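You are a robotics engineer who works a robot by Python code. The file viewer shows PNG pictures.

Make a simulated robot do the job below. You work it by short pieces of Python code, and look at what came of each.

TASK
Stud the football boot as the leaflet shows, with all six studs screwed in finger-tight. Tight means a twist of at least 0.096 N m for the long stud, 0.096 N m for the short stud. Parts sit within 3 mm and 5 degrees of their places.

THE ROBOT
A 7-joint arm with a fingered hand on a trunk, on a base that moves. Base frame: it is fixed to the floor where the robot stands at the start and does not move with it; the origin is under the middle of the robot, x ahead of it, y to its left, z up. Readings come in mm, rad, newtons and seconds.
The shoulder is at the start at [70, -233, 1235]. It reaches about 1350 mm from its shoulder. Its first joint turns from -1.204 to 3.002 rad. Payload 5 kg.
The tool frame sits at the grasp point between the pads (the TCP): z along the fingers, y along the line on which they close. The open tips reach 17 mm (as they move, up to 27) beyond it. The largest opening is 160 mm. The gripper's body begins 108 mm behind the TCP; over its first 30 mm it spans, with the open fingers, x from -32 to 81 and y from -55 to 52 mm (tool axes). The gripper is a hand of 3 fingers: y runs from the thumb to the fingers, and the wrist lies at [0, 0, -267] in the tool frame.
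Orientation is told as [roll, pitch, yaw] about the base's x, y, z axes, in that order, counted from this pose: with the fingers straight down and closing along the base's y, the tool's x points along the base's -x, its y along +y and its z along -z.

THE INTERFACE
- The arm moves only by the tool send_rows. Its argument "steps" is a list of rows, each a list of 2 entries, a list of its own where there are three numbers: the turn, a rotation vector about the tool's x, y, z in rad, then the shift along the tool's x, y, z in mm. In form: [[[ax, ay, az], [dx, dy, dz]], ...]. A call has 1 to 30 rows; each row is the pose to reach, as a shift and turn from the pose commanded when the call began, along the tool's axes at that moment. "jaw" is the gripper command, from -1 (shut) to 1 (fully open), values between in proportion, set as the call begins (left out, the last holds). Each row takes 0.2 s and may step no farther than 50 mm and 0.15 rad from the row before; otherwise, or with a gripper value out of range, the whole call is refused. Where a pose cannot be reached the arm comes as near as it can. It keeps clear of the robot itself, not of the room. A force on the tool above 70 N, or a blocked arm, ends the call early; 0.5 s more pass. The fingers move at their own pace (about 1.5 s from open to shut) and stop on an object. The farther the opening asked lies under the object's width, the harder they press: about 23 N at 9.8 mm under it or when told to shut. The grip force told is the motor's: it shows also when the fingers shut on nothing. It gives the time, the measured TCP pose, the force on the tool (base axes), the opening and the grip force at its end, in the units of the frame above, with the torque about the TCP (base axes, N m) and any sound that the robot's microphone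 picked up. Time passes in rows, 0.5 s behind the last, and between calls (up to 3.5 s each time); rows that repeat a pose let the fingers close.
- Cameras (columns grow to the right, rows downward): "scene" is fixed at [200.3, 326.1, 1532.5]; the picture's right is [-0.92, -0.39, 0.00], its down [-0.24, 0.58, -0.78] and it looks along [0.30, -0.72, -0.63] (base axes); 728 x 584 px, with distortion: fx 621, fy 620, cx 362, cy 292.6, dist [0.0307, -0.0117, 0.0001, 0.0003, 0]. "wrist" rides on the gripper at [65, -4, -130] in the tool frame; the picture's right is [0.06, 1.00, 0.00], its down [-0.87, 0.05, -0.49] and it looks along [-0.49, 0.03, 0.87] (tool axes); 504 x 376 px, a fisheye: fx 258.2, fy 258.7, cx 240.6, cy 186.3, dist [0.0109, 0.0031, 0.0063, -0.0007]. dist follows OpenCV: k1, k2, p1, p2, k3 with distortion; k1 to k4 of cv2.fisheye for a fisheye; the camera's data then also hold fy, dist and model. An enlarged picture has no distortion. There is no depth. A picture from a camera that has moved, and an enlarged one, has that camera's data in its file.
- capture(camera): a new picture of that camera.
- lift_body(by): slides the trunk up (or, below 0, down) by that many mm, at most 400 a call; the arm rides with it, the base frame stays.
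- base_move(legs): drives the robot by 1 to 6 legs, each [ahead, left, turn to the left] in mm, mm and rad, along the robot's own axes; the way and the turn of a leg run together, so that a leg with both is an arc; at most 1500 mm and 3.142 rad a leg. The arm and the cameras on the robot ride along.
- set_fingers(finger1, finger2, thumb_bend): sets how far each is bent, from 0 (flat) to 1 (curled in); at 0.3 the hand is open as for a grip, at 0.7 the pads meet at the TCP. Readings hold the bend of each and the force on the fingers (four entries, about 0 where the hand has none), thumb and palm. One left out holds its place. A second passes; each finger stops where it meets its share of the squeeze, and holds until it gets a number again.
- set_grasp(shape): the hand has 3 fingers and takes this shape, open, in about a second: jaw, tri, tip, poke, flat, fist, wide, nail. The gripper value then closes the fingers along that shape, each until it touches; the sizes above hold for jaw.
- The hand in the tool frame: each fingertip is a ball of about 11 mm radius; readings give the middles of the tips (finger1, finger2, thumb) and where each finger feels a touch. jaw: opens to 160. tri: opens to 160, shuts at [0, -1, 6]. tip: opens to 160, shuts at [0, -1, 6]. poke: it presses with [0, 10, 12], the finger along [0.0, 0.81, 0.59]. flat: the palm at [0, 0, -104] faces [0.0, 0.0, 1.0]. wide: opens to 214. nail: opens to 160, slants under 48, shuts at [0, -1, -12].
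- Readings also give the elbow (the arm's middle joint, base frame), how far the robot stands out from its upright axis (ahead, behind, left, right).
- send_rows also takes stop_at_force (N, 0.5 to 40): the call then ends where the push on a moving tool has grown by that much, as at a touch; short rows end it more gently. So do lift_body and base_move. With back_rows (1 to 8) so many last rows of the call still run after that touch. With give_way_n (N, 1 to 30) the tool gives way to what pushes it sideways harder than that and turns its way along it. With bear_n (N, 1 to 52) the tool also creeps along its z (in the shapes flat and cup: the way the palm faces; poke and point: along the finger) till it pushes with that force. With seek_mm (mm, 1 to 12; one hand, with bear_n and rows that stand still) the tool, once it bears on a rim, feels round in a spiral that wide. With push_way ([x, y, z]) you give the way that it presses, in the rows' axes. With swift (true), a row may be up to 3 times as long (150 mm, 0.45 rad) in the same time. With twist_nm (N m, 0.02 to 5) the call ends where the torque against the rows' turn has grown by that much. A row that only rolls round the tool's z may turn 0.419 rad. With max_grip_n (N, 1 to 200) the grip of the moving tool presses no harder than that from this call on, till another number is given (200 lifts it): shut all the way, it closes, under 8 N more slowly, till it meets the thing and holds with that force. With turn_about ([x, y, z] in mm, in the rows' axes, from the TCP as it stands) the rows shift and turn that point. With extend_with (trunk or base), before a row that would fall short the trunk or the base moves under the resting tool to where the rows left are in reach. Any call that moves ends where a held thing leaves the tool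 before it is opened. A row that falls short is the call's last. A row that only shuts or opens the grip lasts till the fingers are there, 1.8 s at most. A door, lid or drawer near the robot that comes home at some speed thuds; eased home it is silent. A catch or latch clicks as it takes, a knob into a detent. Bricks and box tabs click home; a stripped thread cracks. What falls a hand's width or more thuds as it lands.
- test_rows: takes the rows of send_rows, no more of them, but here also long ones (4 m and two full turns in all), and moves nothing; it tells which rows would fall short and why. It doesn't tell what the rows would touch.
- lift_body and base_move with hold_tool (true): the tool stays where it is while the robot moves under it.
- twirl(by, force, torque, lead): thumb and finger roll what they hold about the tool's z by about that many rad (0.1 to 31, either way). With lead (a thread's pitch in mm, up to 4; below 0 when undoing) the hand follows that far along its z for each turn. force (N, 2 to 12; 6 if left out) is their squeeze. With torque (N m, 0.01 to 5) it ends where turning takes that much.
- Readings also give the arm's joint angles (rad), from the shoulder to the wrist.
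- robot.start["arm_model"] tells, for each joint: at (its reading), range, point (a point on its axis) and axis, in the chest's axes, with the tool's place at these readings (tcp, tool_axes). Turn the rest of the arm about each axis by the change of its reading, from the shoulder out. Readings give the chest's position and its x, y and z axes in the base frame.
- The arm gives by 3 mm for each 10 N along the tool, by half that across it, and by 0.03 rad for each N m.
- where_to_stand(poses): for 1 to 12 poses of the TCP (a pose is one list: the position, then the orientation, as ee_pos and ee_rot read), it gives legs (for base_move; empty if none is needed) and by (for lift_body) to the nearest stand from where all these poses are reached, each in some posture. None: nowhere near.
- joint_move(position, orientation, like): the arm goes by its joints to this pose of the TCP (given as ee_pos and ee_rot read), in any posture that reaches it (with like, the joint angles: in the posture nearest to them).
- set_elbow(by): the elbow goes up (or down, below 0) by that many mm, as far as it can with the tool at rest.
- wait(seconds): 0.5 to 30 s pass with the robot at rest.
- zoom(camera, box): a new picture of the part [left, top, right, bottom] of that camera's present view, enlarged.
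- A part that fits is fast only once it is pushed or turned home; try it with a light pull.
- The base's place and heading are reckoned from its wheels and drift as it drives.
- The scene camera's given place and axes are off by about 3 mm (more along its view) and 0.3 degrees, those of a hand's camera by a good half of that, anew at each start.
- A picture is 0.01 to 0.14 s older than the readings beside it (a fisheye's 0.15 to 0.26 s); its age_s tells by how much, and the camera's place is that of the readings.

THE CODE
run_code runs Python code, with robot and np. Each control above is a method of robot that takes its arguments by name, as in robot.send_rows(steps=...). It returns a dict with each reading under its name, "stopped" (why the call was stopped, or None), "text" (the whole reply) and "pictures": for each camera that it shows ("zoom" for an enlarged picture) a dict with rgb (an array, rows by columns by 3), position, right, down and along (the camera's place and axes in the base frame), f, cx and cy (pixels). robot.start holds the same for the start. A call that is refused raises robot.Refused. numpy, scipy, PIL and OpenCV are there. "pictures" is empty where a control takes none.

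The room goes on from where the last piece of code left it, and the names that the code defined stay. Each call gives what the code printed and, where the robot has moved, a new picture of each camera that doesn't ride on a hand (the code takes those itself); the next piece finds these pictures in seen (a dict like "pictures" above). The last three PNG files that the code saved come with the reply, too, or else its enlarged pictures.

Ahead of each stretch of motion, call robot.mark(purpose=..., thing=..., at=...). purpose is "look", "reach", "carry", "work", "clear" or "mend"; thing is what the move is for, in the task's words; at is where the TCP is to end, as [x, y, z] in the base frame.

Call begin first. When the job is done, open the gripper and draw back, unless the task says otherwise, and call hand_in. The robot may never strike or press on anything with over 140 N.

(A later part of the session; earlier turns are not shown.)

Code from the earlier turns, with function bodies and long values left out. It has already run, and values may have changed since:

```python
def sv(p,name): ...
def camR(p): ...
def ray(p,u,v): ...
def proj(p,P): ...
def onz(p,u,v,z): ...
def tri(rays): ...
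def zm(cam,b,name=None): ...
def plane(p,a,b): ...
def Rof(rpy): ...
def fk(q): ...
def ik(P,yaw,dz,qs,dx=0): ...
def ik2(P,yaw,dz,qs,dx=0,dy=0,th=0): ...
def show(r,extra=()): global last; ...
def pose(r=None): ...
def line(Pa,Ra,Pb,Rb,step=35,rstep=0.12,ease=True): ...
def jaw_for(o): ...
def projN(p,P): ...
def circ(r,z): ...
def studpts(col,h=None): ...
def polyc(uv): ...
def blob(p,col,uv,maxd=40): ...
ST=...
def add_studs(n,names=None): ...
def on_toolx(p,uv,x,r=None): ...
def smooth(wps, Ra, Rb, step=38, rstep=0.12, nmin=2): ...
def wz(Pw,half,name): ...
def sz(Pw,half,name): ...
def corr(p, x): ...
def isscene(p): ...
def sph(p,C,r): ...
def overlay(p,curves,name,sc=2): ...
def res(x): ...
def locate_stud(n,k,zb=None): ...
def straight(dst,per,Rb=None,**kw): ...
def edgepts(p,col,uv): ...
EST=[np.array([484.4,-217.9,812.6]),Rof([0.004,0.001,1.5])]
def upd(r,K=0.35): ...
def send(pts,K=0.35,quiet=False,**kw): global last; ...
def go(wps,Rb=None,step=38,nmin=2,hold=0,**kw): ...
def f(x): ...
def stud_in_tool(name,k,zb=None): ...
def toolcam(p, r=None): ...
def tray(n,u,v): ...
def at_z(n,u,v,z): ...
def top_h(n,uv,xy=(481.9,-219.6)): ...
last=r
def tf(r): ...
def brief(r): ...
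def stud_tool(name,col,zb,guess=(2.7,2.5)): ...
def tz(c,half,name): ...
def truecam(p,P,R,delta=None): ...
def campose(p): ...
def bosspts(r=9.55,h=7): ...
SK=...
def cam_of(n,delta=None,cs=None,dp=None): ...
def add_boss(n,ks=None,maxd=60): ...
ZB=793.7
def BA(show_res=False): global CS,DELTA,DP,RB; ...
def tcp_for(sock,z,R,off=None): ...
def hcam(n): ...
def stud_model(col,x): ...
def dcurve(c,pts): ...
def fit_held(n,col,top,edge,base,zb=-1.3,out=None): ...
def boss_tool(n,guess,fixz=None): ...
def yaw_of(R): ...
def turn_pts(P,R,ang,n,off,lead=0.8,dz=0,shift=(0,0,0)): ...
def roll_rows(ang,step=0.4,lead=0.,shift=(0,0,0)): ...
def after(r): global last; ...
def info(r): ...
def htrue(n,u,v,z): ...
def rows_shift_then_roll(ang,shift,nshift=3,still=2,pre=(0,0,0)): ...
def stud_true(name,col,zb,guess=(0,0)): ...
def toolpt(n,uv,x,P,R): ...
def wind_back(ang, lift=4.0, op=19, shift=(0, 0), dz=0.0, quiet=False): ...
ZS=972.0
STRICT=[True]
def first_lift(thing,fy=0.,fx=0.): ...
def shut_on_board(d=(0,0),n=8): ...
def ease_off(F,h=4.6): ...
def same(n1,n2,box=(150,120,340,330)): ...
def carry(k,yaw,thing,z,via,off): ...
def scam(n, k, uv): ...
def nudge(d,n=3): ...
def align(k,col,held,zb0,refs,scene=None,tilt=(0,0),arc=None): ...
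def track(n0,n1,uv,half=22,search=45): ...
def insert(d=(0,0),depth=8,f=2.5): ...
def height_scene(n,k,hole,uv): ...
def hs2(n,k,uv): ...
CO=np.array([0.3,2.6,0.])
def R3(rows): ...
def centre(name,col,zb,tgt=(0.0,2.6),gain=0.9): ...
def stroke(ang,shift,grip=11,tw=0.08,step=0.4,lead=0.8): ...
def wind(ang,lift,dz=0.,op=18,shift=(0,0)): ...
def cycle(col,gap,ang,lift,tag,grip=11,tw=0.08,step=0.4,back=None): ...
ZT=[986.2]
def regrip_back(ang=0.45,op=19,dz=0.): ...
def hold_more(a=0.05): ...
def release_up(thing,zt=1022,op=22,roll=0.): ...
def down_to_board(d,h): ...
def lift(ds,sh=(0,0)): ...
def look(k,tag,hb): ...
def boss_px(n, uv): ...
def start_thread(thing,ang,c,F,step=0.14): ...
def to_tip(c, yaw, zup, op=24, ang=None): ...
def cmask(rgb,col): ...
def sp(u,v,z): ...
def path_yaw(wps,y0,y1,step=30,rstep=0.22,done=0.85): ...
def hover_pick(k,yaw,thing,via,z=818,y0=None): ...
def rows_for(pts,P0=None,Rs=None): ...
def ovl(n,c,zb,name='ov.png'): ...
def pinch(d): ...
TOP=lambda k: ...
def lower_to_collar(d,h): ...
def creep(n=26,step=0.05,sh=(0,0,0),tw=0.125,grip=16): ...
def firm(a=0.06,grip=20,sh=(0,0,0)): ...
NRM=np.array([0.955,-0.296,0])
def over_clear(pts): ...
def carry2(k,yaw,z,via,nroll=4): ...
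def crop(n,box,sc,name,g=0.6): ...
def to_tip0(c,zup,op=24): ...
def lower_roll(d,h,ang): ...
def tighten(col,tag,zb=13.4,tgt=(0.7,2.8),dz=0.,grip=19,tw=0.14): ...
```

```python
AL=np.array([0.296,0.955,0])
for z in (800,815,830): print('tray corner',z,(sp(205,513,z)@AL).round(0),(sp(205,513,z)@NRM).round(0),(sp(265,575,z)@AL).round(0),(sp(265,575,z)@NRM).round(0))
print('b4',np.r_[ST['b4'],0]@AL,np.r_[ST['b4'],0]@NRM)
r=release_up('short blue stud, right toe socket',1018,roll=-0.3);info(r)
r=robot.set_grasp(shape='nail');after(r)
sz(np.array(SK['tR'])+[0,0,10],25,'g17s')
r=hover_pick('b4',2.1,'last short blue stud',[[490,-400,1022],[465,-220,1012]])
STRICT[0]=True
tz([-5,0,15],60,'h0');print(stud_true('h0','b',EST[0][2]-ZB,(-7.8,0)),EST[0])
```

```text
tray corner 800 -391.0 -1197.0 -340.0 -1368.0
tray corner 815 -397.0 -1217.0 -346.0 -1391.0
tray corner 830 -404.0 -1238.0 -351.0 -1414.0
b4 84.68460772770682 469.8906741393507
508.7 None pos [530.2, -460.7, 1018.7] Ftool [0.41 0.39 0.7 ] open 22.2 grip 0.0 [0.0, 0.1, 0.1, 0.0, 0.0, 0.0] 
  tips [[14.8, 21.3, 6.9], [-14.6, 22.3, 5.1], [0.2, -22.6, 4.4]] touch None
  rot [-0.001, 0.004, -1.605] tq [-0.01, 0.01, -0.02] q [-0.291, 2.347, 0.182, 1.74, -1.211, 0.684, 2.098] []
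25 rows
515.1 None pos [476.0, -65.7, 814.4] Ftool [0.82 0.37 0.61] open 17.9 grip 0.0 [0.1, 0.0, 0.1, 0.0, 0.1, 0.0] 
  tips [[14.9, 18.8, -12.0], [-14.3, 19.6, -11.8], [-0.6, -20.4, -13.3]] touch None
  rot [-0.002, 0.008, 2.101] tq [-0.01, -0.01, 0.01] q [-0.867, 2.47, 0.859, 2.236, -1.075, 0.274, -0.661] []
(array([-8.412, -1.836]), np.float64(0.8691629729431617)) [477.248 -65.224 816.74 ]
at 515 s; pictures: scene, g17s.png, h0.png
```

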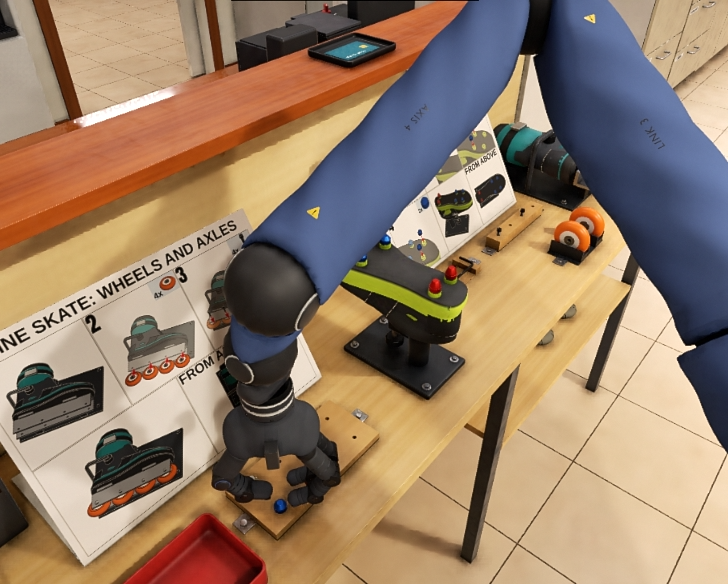

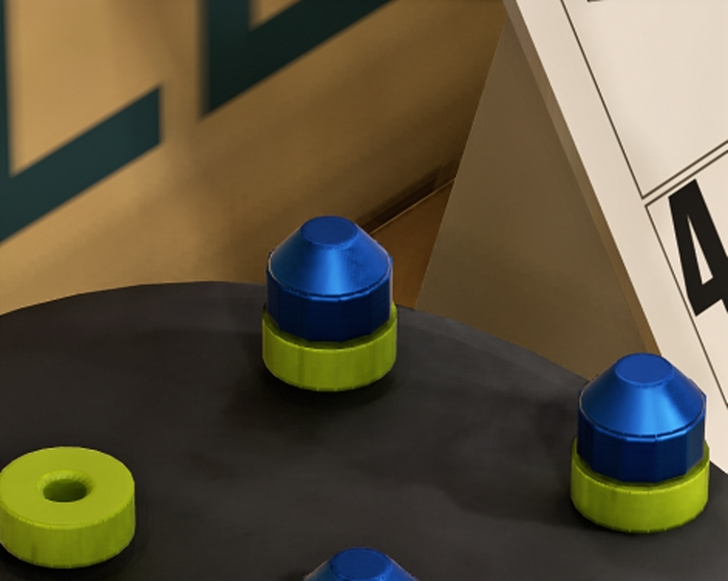

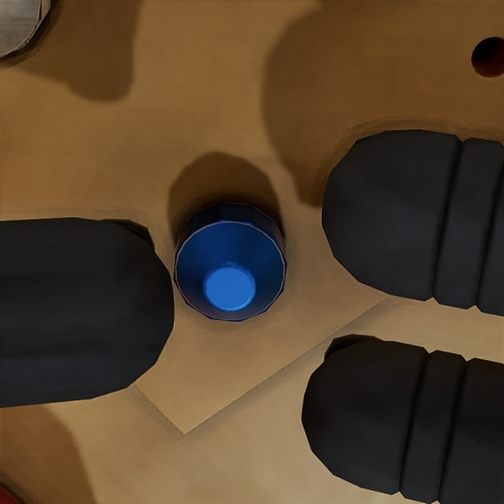

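```python
r=down_to_board((-0.2,-1.9),23.2)
tz([-5,0,-12],50,'h1');c,a=stud_true('h1','b',-1.3,(-7.7,0));print(c,a)
```

```text
518.2 stopped in row 13: the force on the tool changed by as much as was asked; the commanded pose now lies on the row's line, as far along as the tool got pos [478.6, -65.0, 792.4] Ftool [ 0.31 -1.1  -2.1 ] open 17.3 grip 0.0 [0.4, 0.8, 0.0, 0.1, 1.4, 0.0] 
  tips [[15.5, 20.2, -12.3], [-14.3, 19.6, -11.8], [-0.6, -20.4, -13.3]] touch [[14.4, 20.3, -1.8], [-14.9, 19.2, -0.5], [-0.1, -20.9, -1.3]]
  rot [-0.002, 0.005, 2.101] tq [0.03, 0.0, -0.01] q [-0.897, 2.477, 0.841, 2.229, -1.052, 0.237, -0.663] []
[-8.095  1.038] 0.8661680009851298
at 518 s; pictures: scene, h1.png
```

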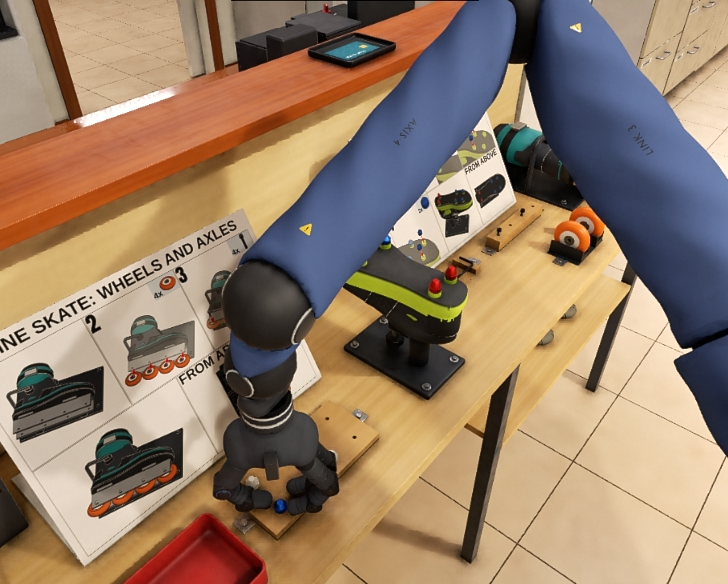

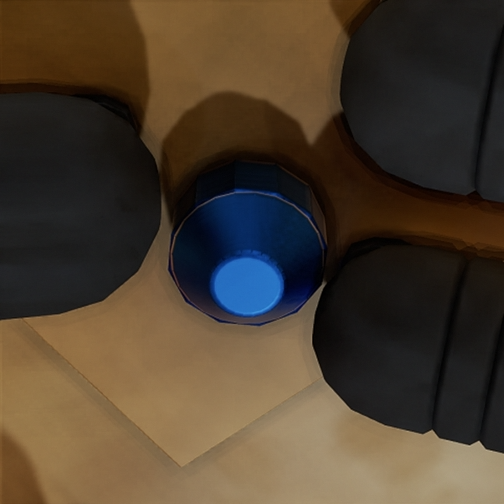

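```python
r=pinch((0.2,0.7))
tz([-5,0,-12],50,'h2');uv2,s=track('h1','h2',(248,286));print(uv2,s)
ff=r['finger forces'];assert ff[1]>4 and ff[4]>4 and np.linalg.norm(tf(r)[:2])<1.6 and abs(uv2[1]-286)<6
robot.mark(purpose='carry',thing='last short blue stud to the left toe socket',at=[553.,-412.,978.])
r=lift([1,2,3,4,5.2])
tz([-5,0,-12],50,'h3');uv3,s=track('h2','h3',uv2);print(uv3,s)
```

```text
519.8 None pos [478.4, -66.4, 793.0] Ftool [-0.22 -0.18 -2.01] open 6.8 grip 10.0 [0.1, 6.8, 0.0, 0.0, 5.7, 0.0] 
  tips [[15.2, 6.5, -13.5], [-14.1, 15.2, -11.9], [0.6, -17.0, -13.8]] touch [None, [-10.7, 10.9, -5.1], [-6.7, -7.9, -5.1]]
  rot [-0.002, 0.005, 2.101] tq [0.03, 0.03, -0.01] q [-0.897, 2.477, 0.84, 2.231, -1.052, 0.237, -0.663] []
(np.int64(240), np.int64(288)) 0.9129313826560974
521.4 None pos [477.7, -66.3, 797.5] Ftool [ 0.52 -0.33  0.38] open 4.6 grip 10.3 [0.0, 7.0, 0.0, 0.1, 7.3, 0.0] 
  tips [[15.3, 5.7, -14.4], [-14.4, 16.6, -11.2], [-0.3, -16.1, -12.9]] touch [None, [-9.7, 8.9, -5.9], [-7.1, -8.2, -4.3]]
  rot [0.0, 0.007, 2.1] tq [0.0, 0.02, 0.0] q [-0.888, 2.477, 0.841, 2.232, -1.054, 0.244, -0.66] []
(np.int64(243), np.int64(284)) 0.8943305015563965
at 521 s; pictures: scene, h2.png, h3.png
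```

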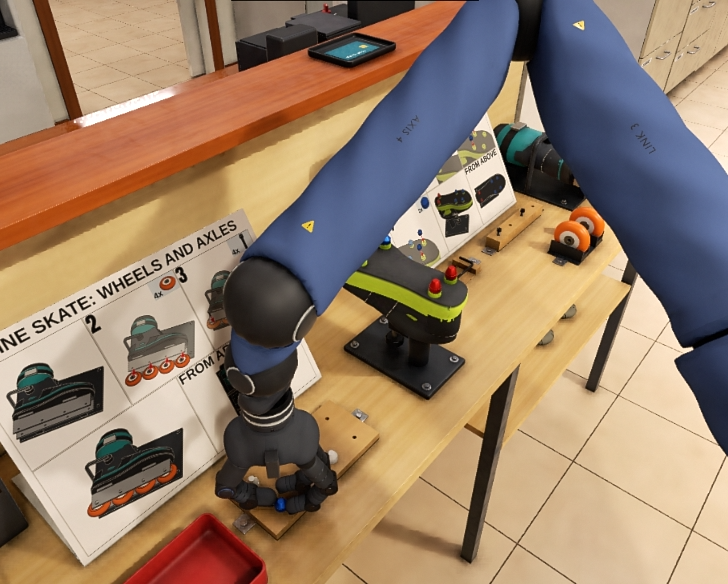

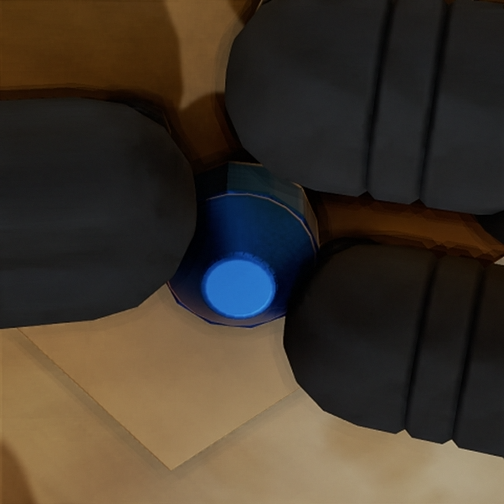

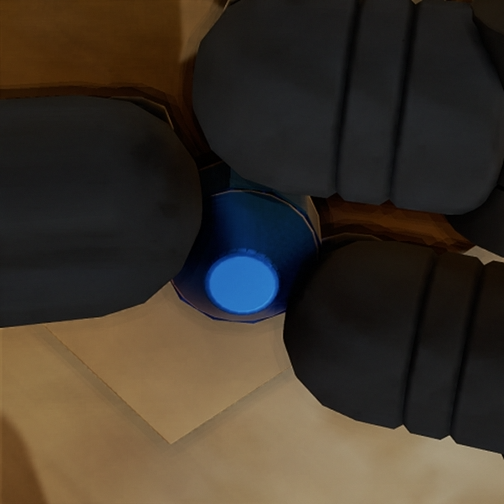

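```python
r=lift([1,2.2,4,6.5,9])
tz([-5,0,-12],50,'h4');uv,s=track('h3','h4',uv3);print(uv,s)
assert s>0.8 and np.hypot(uv[0]-uv3[0],uv[1]-uv3[1])<8
hb=htrue('h4',uv[0],uv[1],-13.7);print(hb)
Rb=Rof([0,0,1.92]);tg=tcp_for(SK['tL'],986,Rb,np.array([hb[0],hb[1],0]))
pts=path_yaw([EST[0],EST[0]+[0,0,110],[478,-255,1022],[520,-372,1006],tg+[-5,3,10],tg],yaw_of(EST[1]),1.92,step=31,done=0.6)
def leaf_clear(pts):
    out=[]
    for P,R in pts:
        m=1e9
        for p in [(x,y,z) for x in(-27,27) for y in(-58,58) for z in(-12,-60,-130)]+[(83,-20,-108),(83,15,-108)]:
            w=P+R@np.array(p,float);m=min(m,max((598+0.46*(w[2]-778)-w@NRM)*0.9,-128-w@AL,w[2]-1060))
        out.append(m)
    return np.array(out)
print(len(pts),over_clear(pts).round(0),leaf_clear(pts).round(0));print(np.array([p[0] for p in pts]).round(0)[-8:])
t=robot.test_rows(steps=rows_for(pts,*EST))['text'];assert t.startswith('every row'),t
assert over_clear(pts).min()>8 and leaf_clear(pts).min()>20
r=send(pts+[pts[-1]],quiet=True);info(r)
look('tL','h5',hb)
```

```text
522.8 None pos [477.5, -66.9, 807.6] Ftool [ 0.07 -0.    0.21] open 4.6 grip 10.0 [0.0, 7.2, 0.1, 0.0, 7.2, 0.1] 
  tips [[15.3, 5.7, -14.4], [-14.4, 16.6, -11.2], [-0.3, -16.1, -12.9]] touch [None, [-10.8, 8.7, -4.6], [-6.4, -8.2, -4.1]]
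  rot [-0.001, 0.004, 2.102] tq [-0.01, -0.02, 0.02] q [-0.873, 2.475, 0.843, 2.232, -1.059, 0.262, -0.663] []
(np.int64(244), np.int64(283)) 0.8793758749961853
[ -7.083   0.577 -13.7  ]
20 [191. 179. 177. 177. 176. 172. 166. 159. 151. 144. 136. 125. 109.  92.  73.  53.  34.  19.  13.  16.] [ 76.  80.  88.  98. 109. 115. 115. 114. 113. 112. 109. 104.  91.  74.  56.  55.  46.  41.  46.  46.]
[[ 488. -281. 1016.]
 [ 498. -310. 1014.]
 [ 508. -339. 1010.]
 [ 520. -367. 1006.]
 [ 533. -390. 1001.]
 [ 545. -405.  996.]
 [ 551. -412.  989.]
 [ 552. -413.  986.]]
527.8 None pos [553.3, -412.1, 984.9] Ftool [-0.7   0.17  0.3 ] open 3.8 grip 10.1 [0.0, 7.1, 0.0, 0.0, 6.9, 0.1] 
  tips [[15.3, 5.7, -14.4], [-14.4, 15.6, -10.9], [-0.3, -16.1, -12.9]] touch [None, [-9.5, 8.1, -4.1], [-6.1, -9.0, -3.9]]
  rot [0.004, 0.004, 1.92] tq [-0.03, 0.01, 0.02] q [-0.41, 2.302, 0.354, 1.778, -1.251, 0.599, -1.33] []
at 528 s; pictures: scene, h5.png, h5z.png, h5s.png
```

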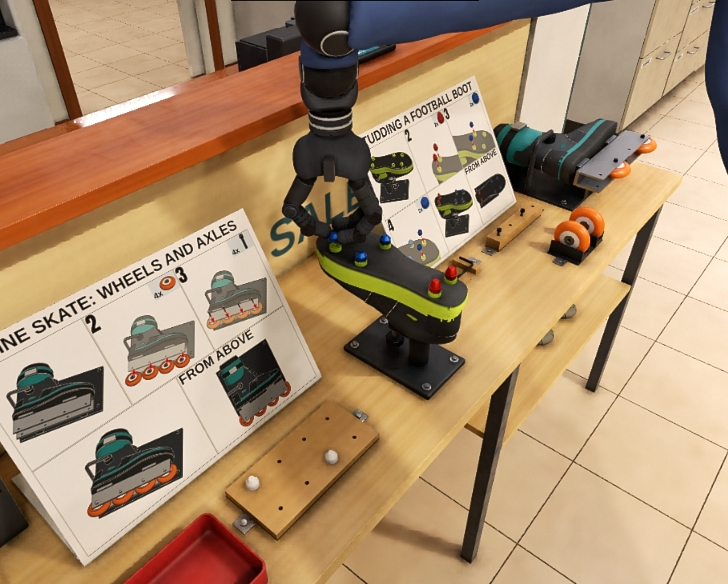

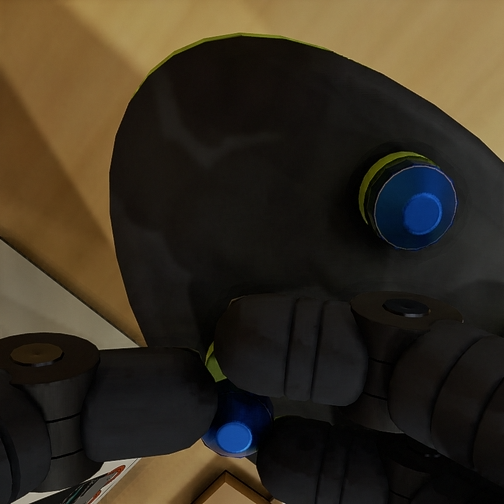

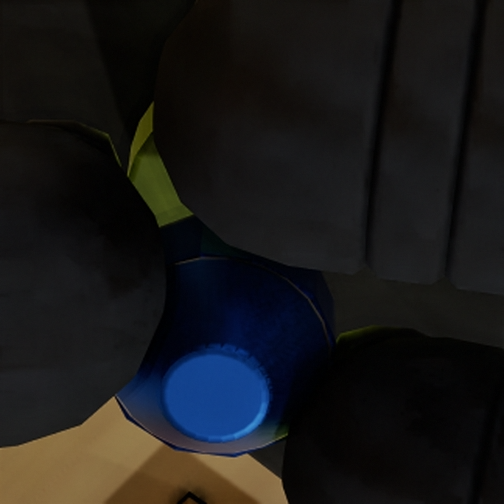

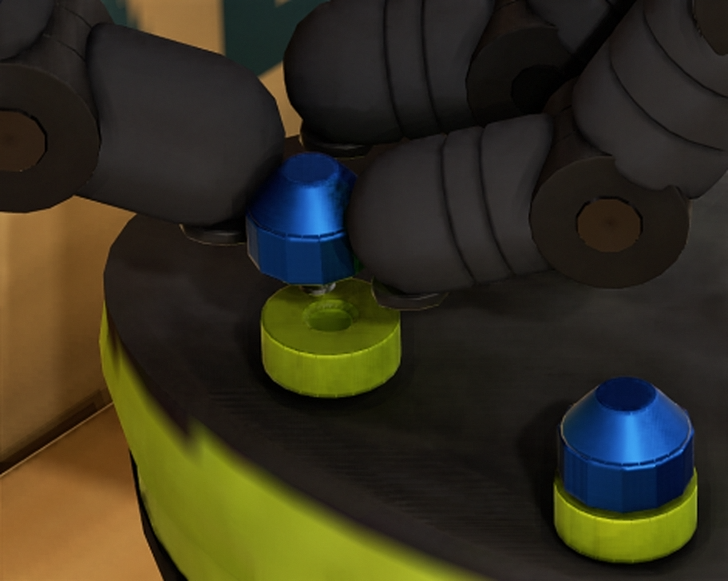

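```python
crop('h5z',(100,80,220,240),5,'c1.png')
sc=('h5s',(331,315),(309,168))
align('tL','b',('h5z',214,396),-0.3,[('h5',TOP('tR'),np.array([423,213.]))],sc,(0,0.45))
align('tL','b',('h5z',214,396),-0.3,[],sc,(0,0.45),arc=('h5z',[(130,172),(135,156),(143,143),(151,135)]));
```

```text
hand [ 552.7 -411.4  986.3] zb 1.8 top [ -8.3  -0.5 -11.2] res [-0.   0.5  0.4  1.7  1.8  0.   1.2 -0.3]
socket - tip (tool) [2.5  1.34 6.2 ]
hand [ 552.3 -410.   985.1] zb 0.3 top [ -7.4  -0.6 -12.7] res [-0.2  1.  -0.4  0.5  0.5 -0.1  0.3  0.4  0.1  0.3]
socket - tip (tool) [3.02 1.49 6.47]
at 528 s; pictures: c1.png
```

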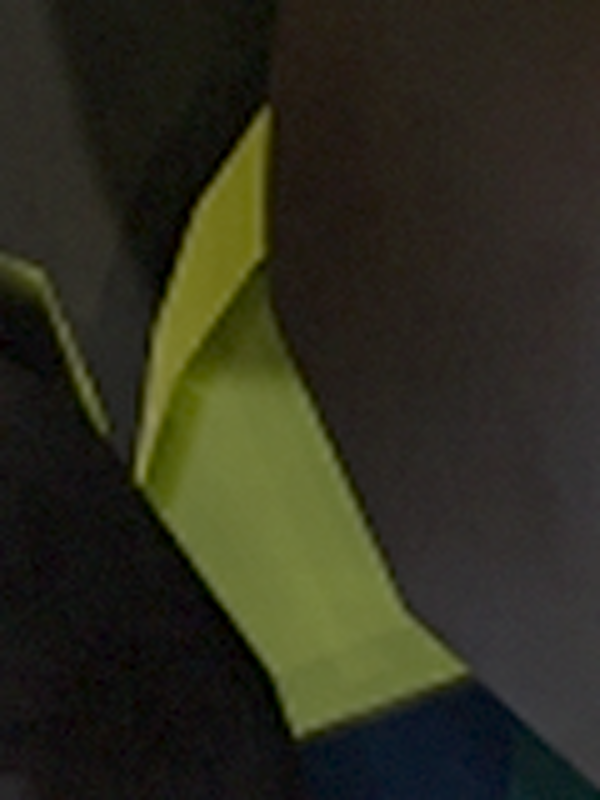

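```python
r=nudge([2.5,1.3,3.6]);look('tL','h6',hb)
```

```text
528.9 None pos [552.2, -413.1, 981.8] Ftool [ 0.13 -0.38  0.5 ] open 3.8 grip 9.9 [0.1, 6.9, 0.1, 0.0, 6.9, 0.1] 
  tips [[15.3, 5.7, -14.4], [-14.4, 15.6, -10.9], [-0.3, -16.1, -12.9]] touch [None, [-9.9, 8.1, -3.7], [-6.1, -9.2, -3.6]]
at 529 s; pictures: scene, h6.png, h6z.png, h6s.png
```

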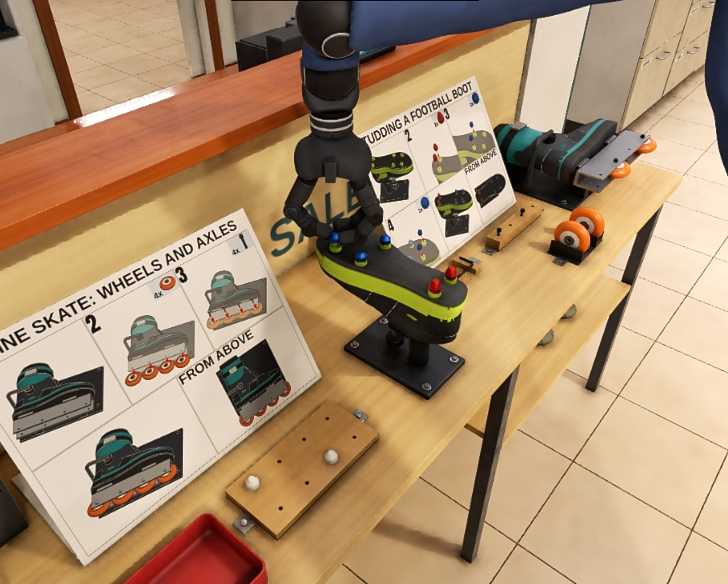

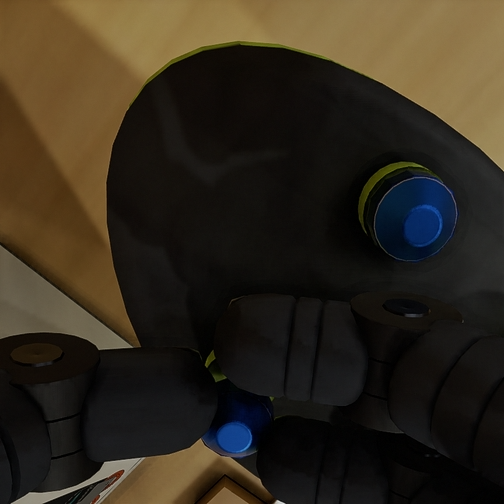

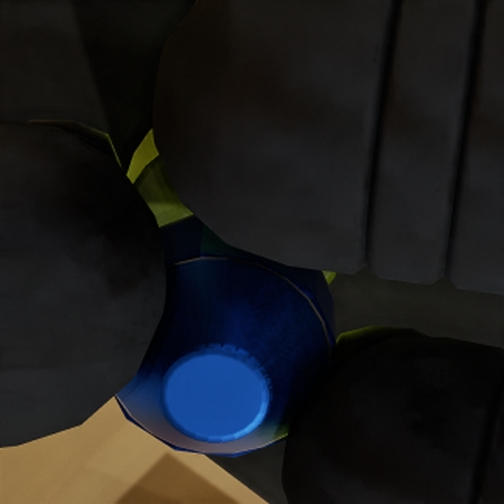

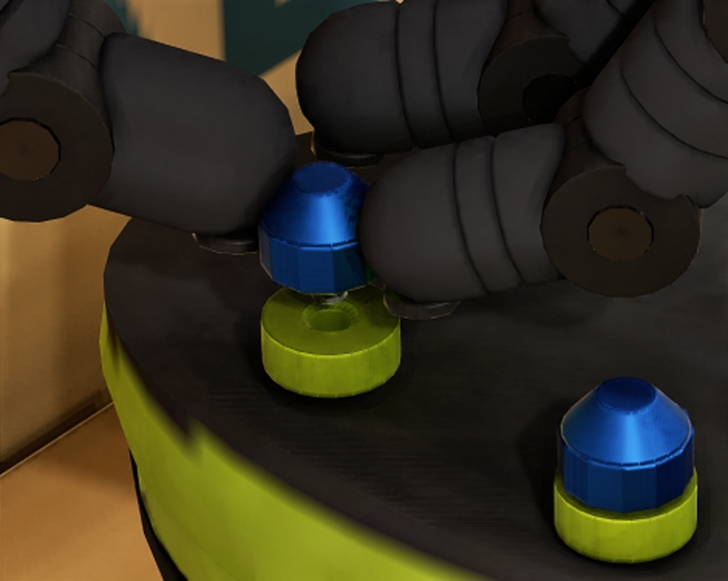

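```python
crop('h6z',(100,100,220,240),5,'c1.png')
sc=('h6s',(331,315),(321,178))
align('tL','b',('h6z',214,396),-0.3,[('h6',TOP('tR'),np.array([423,225.5]))],sc,(0,0.45))
align('tL','b',('h6z',214,396),-0.3,[],sc,(0,0.45),arc=('h6z',[(133,183),(140,172),(149,162),(158,153)]));
```

```text
hand [ 552.1 -413.3  982.1] zb 0.7 top [ -7.6  -0.6 -12.3] res [-0.1  0.7  0.1  0.8  0.7  0.1  0.5 -0.2]
socket - tip (tool) [0.26 0.19 3.12]
hand [ 552.1 -412.7  981.7] zb 0.2 top [ -7.3  -0.6 -12.8] res [-0.1  0.9 -0.2  0.4 -0.2 -0.1  0.6  0.2  0.1  0.6]
socket - tip (tool) [0.48 0.36 3.23]
at 529 s; pictures: c1.png
```

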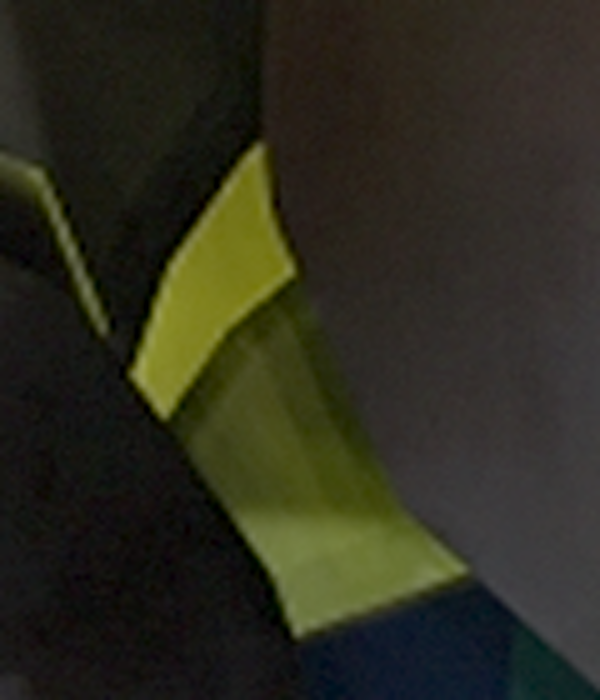

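```python
r=insert((0.3,0.1),depth=8.5)
look('tL','h7',hb)
```

```text
531.6 stopped in row 11: the force on the tool changed by as much as was asked; the commanded pose now lies on the row's line, as far along as the tool got pos [552.2, -415.3, 977.3] Ftool [-2.57 -0.83 -0.11] open 3.5 grip 10.1 [0.0, 7.0, 0.0, 0.0, 7.9, 0.1] 
  tips [[15.3, 5.7, -14.4], [-15.1, 15.8, -10.4], [-0.3, -16.1, -12.9]] touch [None, [-9.2, 9.2, -2.7], [-6.7, -8.0, -2.3]]
  rot [0.002, 0.004, 1.92] tq [-0.02, -0.01, -0.01] q [-0.415, 2.295, 0.347, 1.778, -1.243, 0.59, -1.33] []
at 532 s; pictures: scene, h7.png, h7z.png, h7s.png
```

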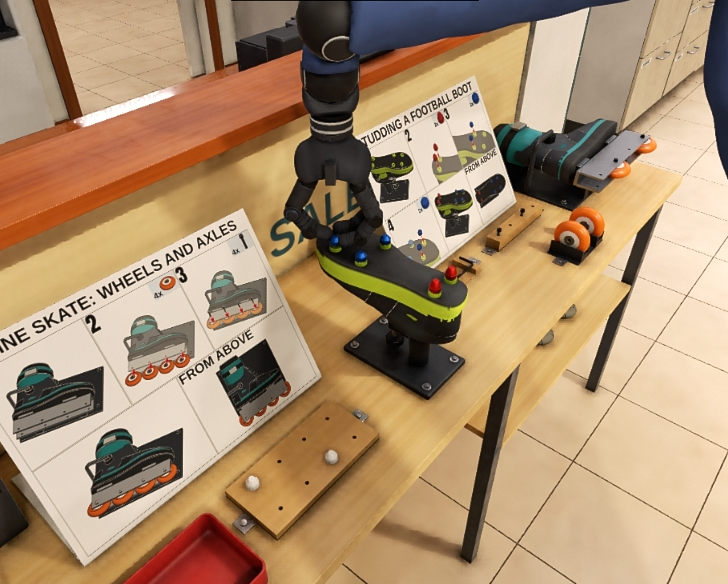

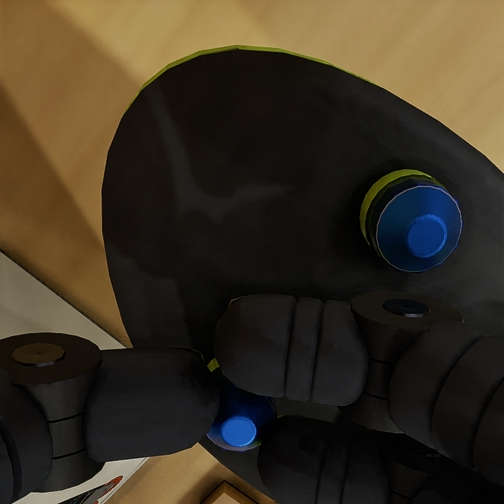

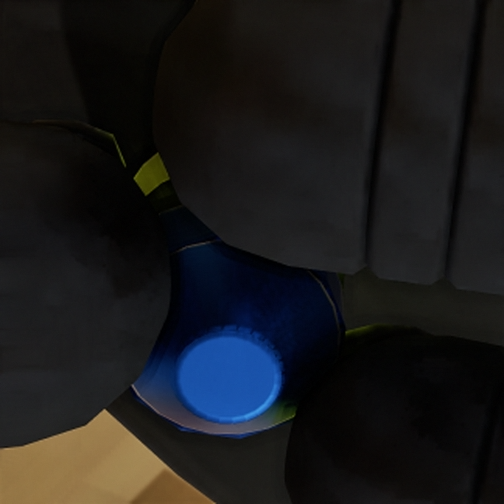

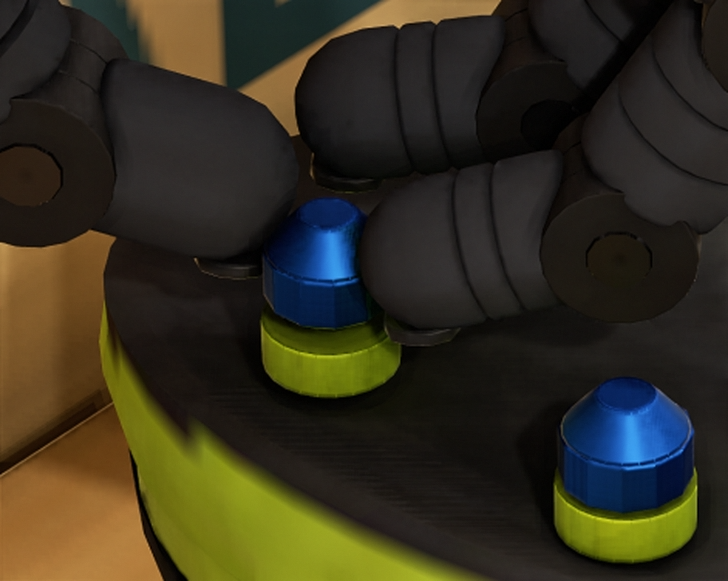

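```python
print(hs2('h7s','tL',(328,213)),htrue('h7z',229,379,-11.8))
r=start_thread('short blue stud, left toe socket',0.22,(-6.4,0.5),tf(last)*0.6)
tz([hb[0]+4,hb[1],0],26,'h8z');sz(np.array(SK['tL'])+[0,0,10],25,'h8s')
```

```text
(np.float64(16.74), -0.15) [ -6.48    0.421 -11.8  ]
532.7 None pos [552.0, -415.0, 977.4] Ftool [ 2.94 -0.11 -2.9 ] open 3.0 grip 9.8 [0.0, 8.9, 0.0, 0.1, 9.5, 0.0] 
  tips [[14.7, 4.7, -14.7], [-15.1, 15.8, -10.4], [-0.3, -16.1, -12.9]] touch [None, [-9.6, 8.8, -2.2], [-6.6, -7.7, -2.7]]
  rot [0.004, 0.0, 1.701] tq [0.0, -0.01, -0.01] q [-0.422, 2.283, 0.367, 1.778, -1.264, 0.585, -1.117] []
at 533 s; pictures: scene, h8z.png, h8s.png
```

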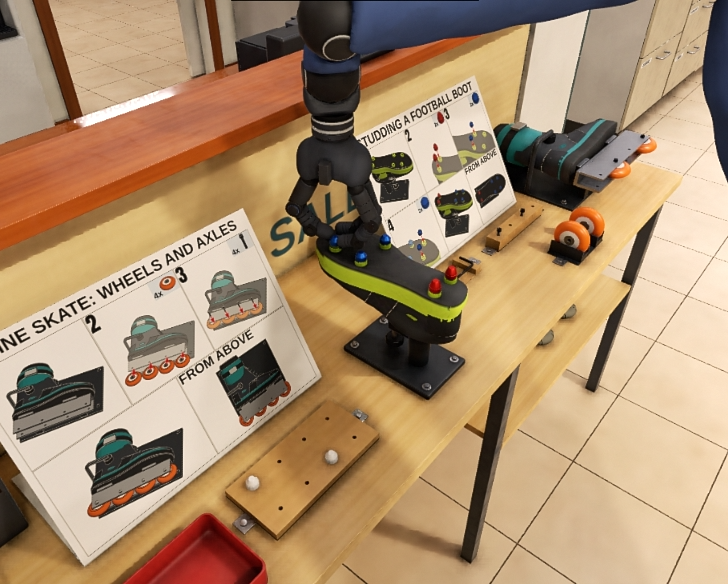

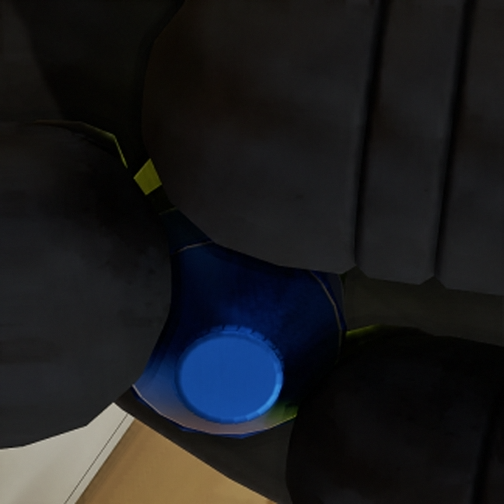

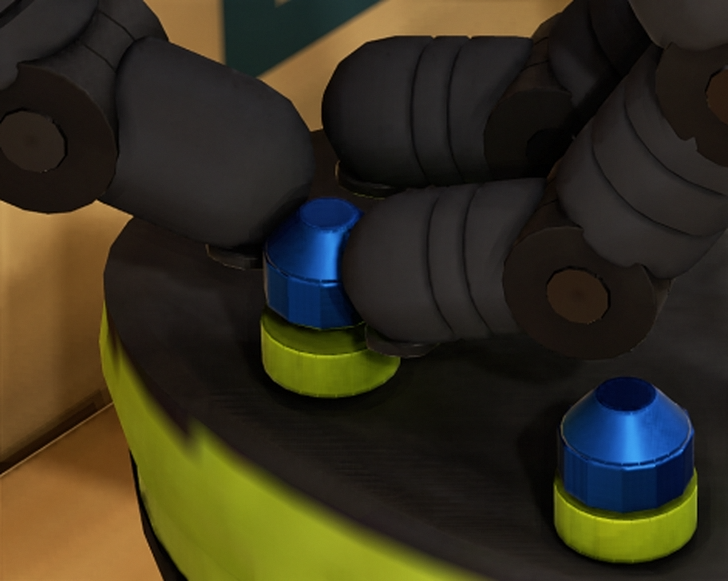

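```python
robot.mark(purpose='reach',thing='short blue stud, left toe socket (fingertip grip for screwing)',at=[551.,-407.,986.5])
P,R=EST;c0=np.array([-6.1,0.6]);h=1016-P[2];ang=-0.18
Rz=lambda a:np.array([[np.cos(a),-np.sin(a)],[np.sin(a),np.cos(a)]])
d=-(Rz(ang)@(CO[:2]-c0))          # shift of the point c0, so that the stud ends at CO
rows=[[[0,0,-0.05],[0,0,-0.8]],[[0,0,-0.11],[d[0]*0.1,0,-h*0.3]],[[0,0,-0.16],[d[0]*0.7,d[1]*0.6,-h*0.75]],[[0,0,ang],[d[0],d[1],-h]]]
r=robot.send_rows(steps=R3(rows),jaw=jaw_for(21),turn_about=[float(c0[0]),float(c0[1]),0.]);after(r);info(r)
print(over_clear([tuple(EST)]))
r=robot.set_grasp(shape='tip');after(r);info(r)
STRICT[0]=False
tz([4,2,25],60,'h9');sz(np.array(SK['tL'])+[0,0,10],25,'h9s')
c,a=stud_true('h9','b',EST[0][2]-ZS-3.0,(0,2.6));print(c,a)
```

```text
534.0 None pos [552.4, -408.3, 1016.1] Ftool [-0.13 -0.88 -0.2 ] open 20.4 grip 0.0 [0.1, 0.0, 0.1, 0.1, 0.0, 0.0] 
  tips [[15.3, 20.3, -12.3], [-15.7, 21.7, -11.6], [-0.2, -23.0, -14.5]] touch None
  rot [0.001, 0.002, 1.883] tq [-0.01, 0.02, 0.01] q [-0.379, 2.332, 0.349, 1.758, -1.276, 0.644, -1.311] []
[12.652]
534.9 None pos [552.4, -408.2, 1015.8] Ftool [-0.25  0.13  0.6 ] open 152.6 grip 0.1 [0.1, 0.1, 0.1, 0.1, 0.0, 0.0] 
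  tips [[15.0, 84.6, 8.0], [-14.7, 83.8, 8.4], [0.3, -89.9, 4.9]] touch None
  rot [0.003, 0.003, 1.881] tq [0.02, 0.02, -0.01] q [-0.379, 2.332, 0.349, 1.758, -1.276, 0.644, -1.311] []
[-1.674  1.385] 0.9724201693737001
at 535 s; pictures: scene, h9.png, h9s.png
```

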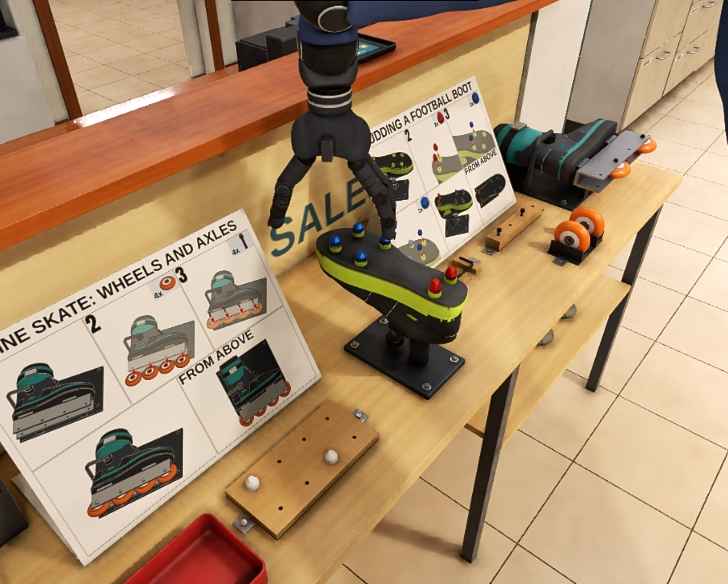

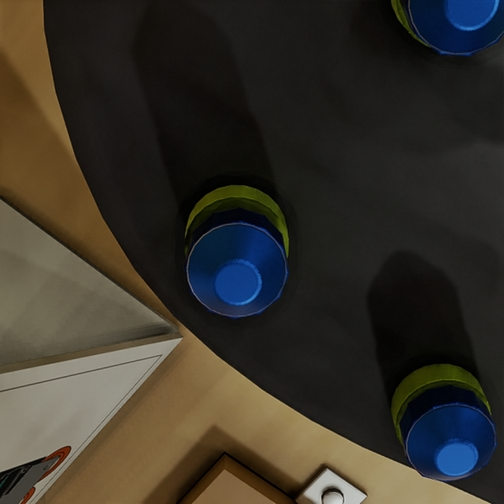

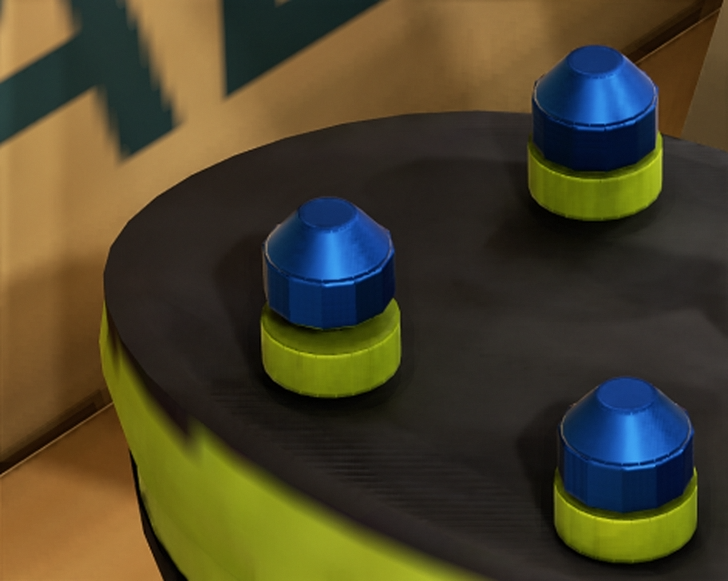

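```python
r=lower_roll(c-[0,2.6],EST[0][2]-986.8,1.3)
sh=centre('h10','b',EST[0][2]-ZS-3.2);print(sh)
assert max(r['finger forces'])<0.5 and np.linalg.norm(tf(r))<2.5
robot.mark(purpose='work',thing='screw in the short blue stud, left toe socket',at=[551.,-407.,986.])
sh[2]=np.clip(EST[0][2]-986.8,-0.8,0.8)
r=stroke(5.3,sh)
sz(np.array(SK['tL'])+[0,0,10],25,'h11s')
```

```text
[13. 13. 13. 13. 13. 13. 11. 13. 14. 15. 15.]
540.2 None pos [550.6, -403.7, 987.3] Ftool [ 0.6   0.02 -0.3 ] open 18.1 grip 0.0 [0.0, 0.0, 0.0, 0.0, 0.0, 0.0] 
  tips [[14.6, 19.1, 5.9], [-15.1, 18.1, 5.9], [0.2, -21.9, 5.0]] touch None
  rot [0.001, -0.003, -3.103] tq [-0.01, -0.03, -0.04] q [-0.361, 2.398, 0.215, 1.808, -1.091, 0.663, -2.524] []
  stud in tool [-1.29  4.31] 0.93
[-1.157  1.539  0.   ]
544.1 None pos [546.6, -406.1, 984.9] Ftool [-0.4  -4.82 -0.97] open 5.2 grip 10.6 [5.7, 6.0, 0.0, 0.0, 11.7, 0.0] 
  tips [[15.7, 11.1, 5.6], [-15.2, 11.6, 6.1], [-0.3, -14.5, 4.6]] touch [[7.8, 6.8, 4.9], [-7.4, 6.6, 6.4], [1.1, -4.7, 5.3]]
  rot [-0.006, -0.003, -2.125] tq [0.0, 0.02, 0.04] q [-0.433, 2.258, 0.426, 1.784, -1.321, 0.572, 2.709] []
at 544 s; pictures: scene, h10.png, h11s.png
```

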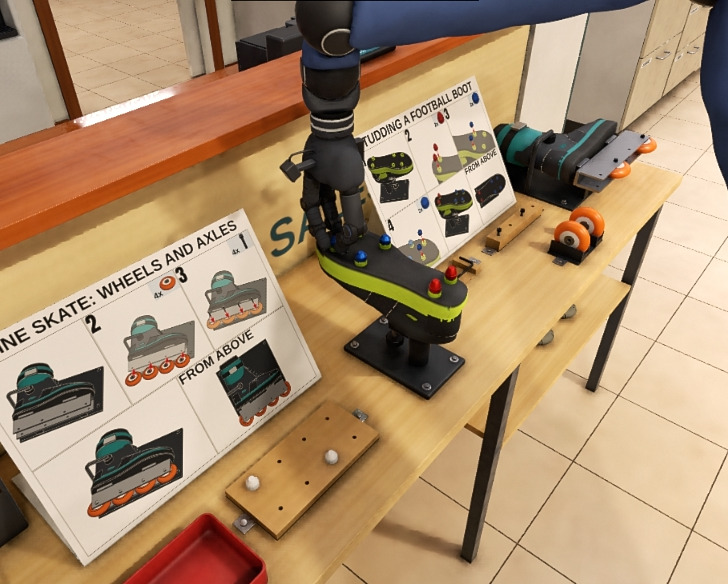

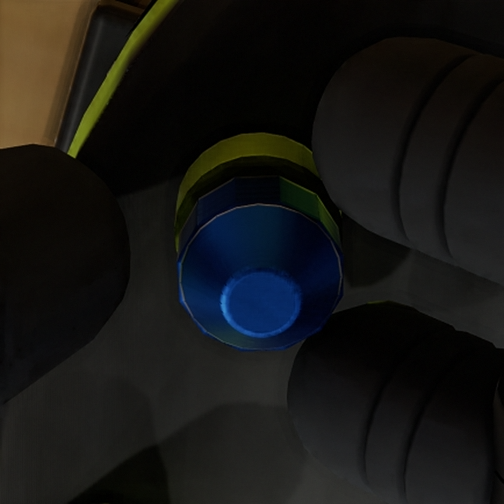

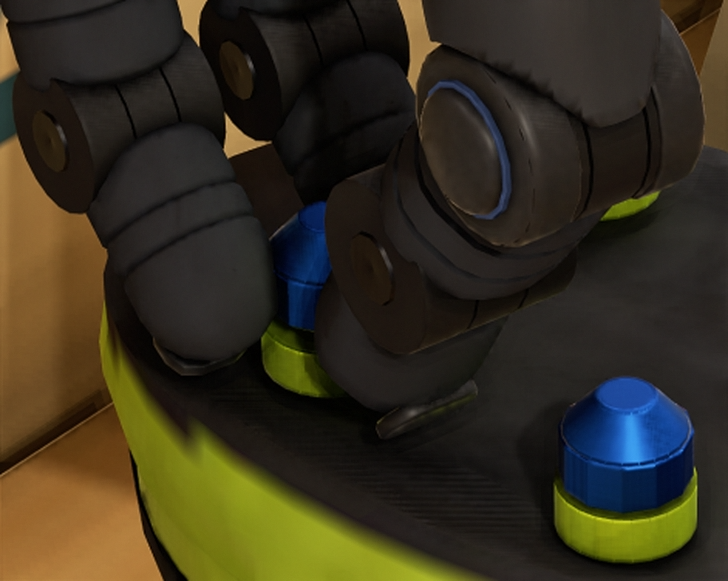

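```python
ZT[0]=986.3
for i,g in enumerate((2.7,2.0,1.4)):
    r=cycle('b',g,5.4,2.5,'h12_%d'%i)
    if r['stopped']: break
sz(np.array(SK['tL'])+[0,0,10],25,'h12s')
```

```text
550.0 back None [547.7, -403.8, 985.9] [-0.004, -0.003, -2.997] [0.0, 0.0, 0.1, 0.0, 0.1, 0.0] [-0.321, 2.527, 0.038, 1.834, -0.855, 0.733, -2.546]
  stud in tool [1.74 2.34] 0.95
554.1 None pos [547.4, -405.2, 982.7] Ftool [ 0.56 -3.64  0.2 ] open 3.3 grip 10.9 [6.7, 7.8, 0.0, 0.0, 11.8, 0.0] 
  tips [[15.6, 9.7, 5.0], [-14.7, 10.8, 6.3], [0.2, -14.8, 4.9]] touch [[7.1, 6.1, 4.7], [-9.2, 7.2, 6.2], [0.6, -6.1, 4.9]]
  rot [-0.001, -0.005, -2.126] tq [0.0, 0.0, 0.03] q [-0.426, 2.269, 0.407, 1.791, -1.3, 0.572, 2.721] []
559.1 back None [549.7, -404.0, 985.7] [-0.003, 0.0, -3.003] [0.0, 0.1, 0.0, 0.0, 0.0, 0.1] [-0.325, 2.524, 0.042, 1.831, -0.859, 0.73, -2.543]
  stud in tool [-0.43  1.84] 0.95
563.6 None pos [546.8, -405.1, 983.8] Ftool [-2.87 -5.4  -0.69] open 2.4 grip 10.7 [6.7, 6.7, 0.1, 0.1, 13.5, 0.1] 
  tips [[15.0, 10.9, 6.0], [-15.1, 10.2, 6.1], [0.5, -13.5, 6.0]] touch [[8.2, 7.2, 5.9], [-8.4, 7.5, 6.0], [-0.3, -5.3, 7.0]]
  rot [0.0, -0.004, -2.125] tq [0.02, 0.07, 0.01] q [-0.421, 2.274, 0.396, 1.791, -1.29, 0.581, 2.719] []
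569.5 back None [549.4, -403.9, 985.1] [0.0, 0.0, -2.999] [0.0, 0.1, 0.0, 0.0, 0.0, 0.0] [-0.326, 2.525, 0.045, 1.834, -0.86, 0.728, -2.543]
  stud in tool [-1.09  3.15] 0.96
573.4 None pos [546.7, -405.9, 983.8] Ftool [ 1.   -2.96  0.21] open 5.9 grip 11.2 [6.6, 5.8, 0.1, 0.0, 10.2, 0.0] 
  tips [[15.7, 11.0, 6.5], [-15.4, 10.8, 6.0], [0.4, -13.3, 4.2]] touch [[7.5, 7.5, 5.6], [-7.8, 6.5, 5.4], [0.8, -5.2, 4.2]]
  rot [-0.006, -0.004, -2.121] tq [0.03, 0.01, -0.02] q [-0.424, 2.267, 0.407, 1.789, -1.302, 0.578, 2.71] []
at 573 s; pictures: scene, h12_1.png, h12_2.png, h12s.png
```

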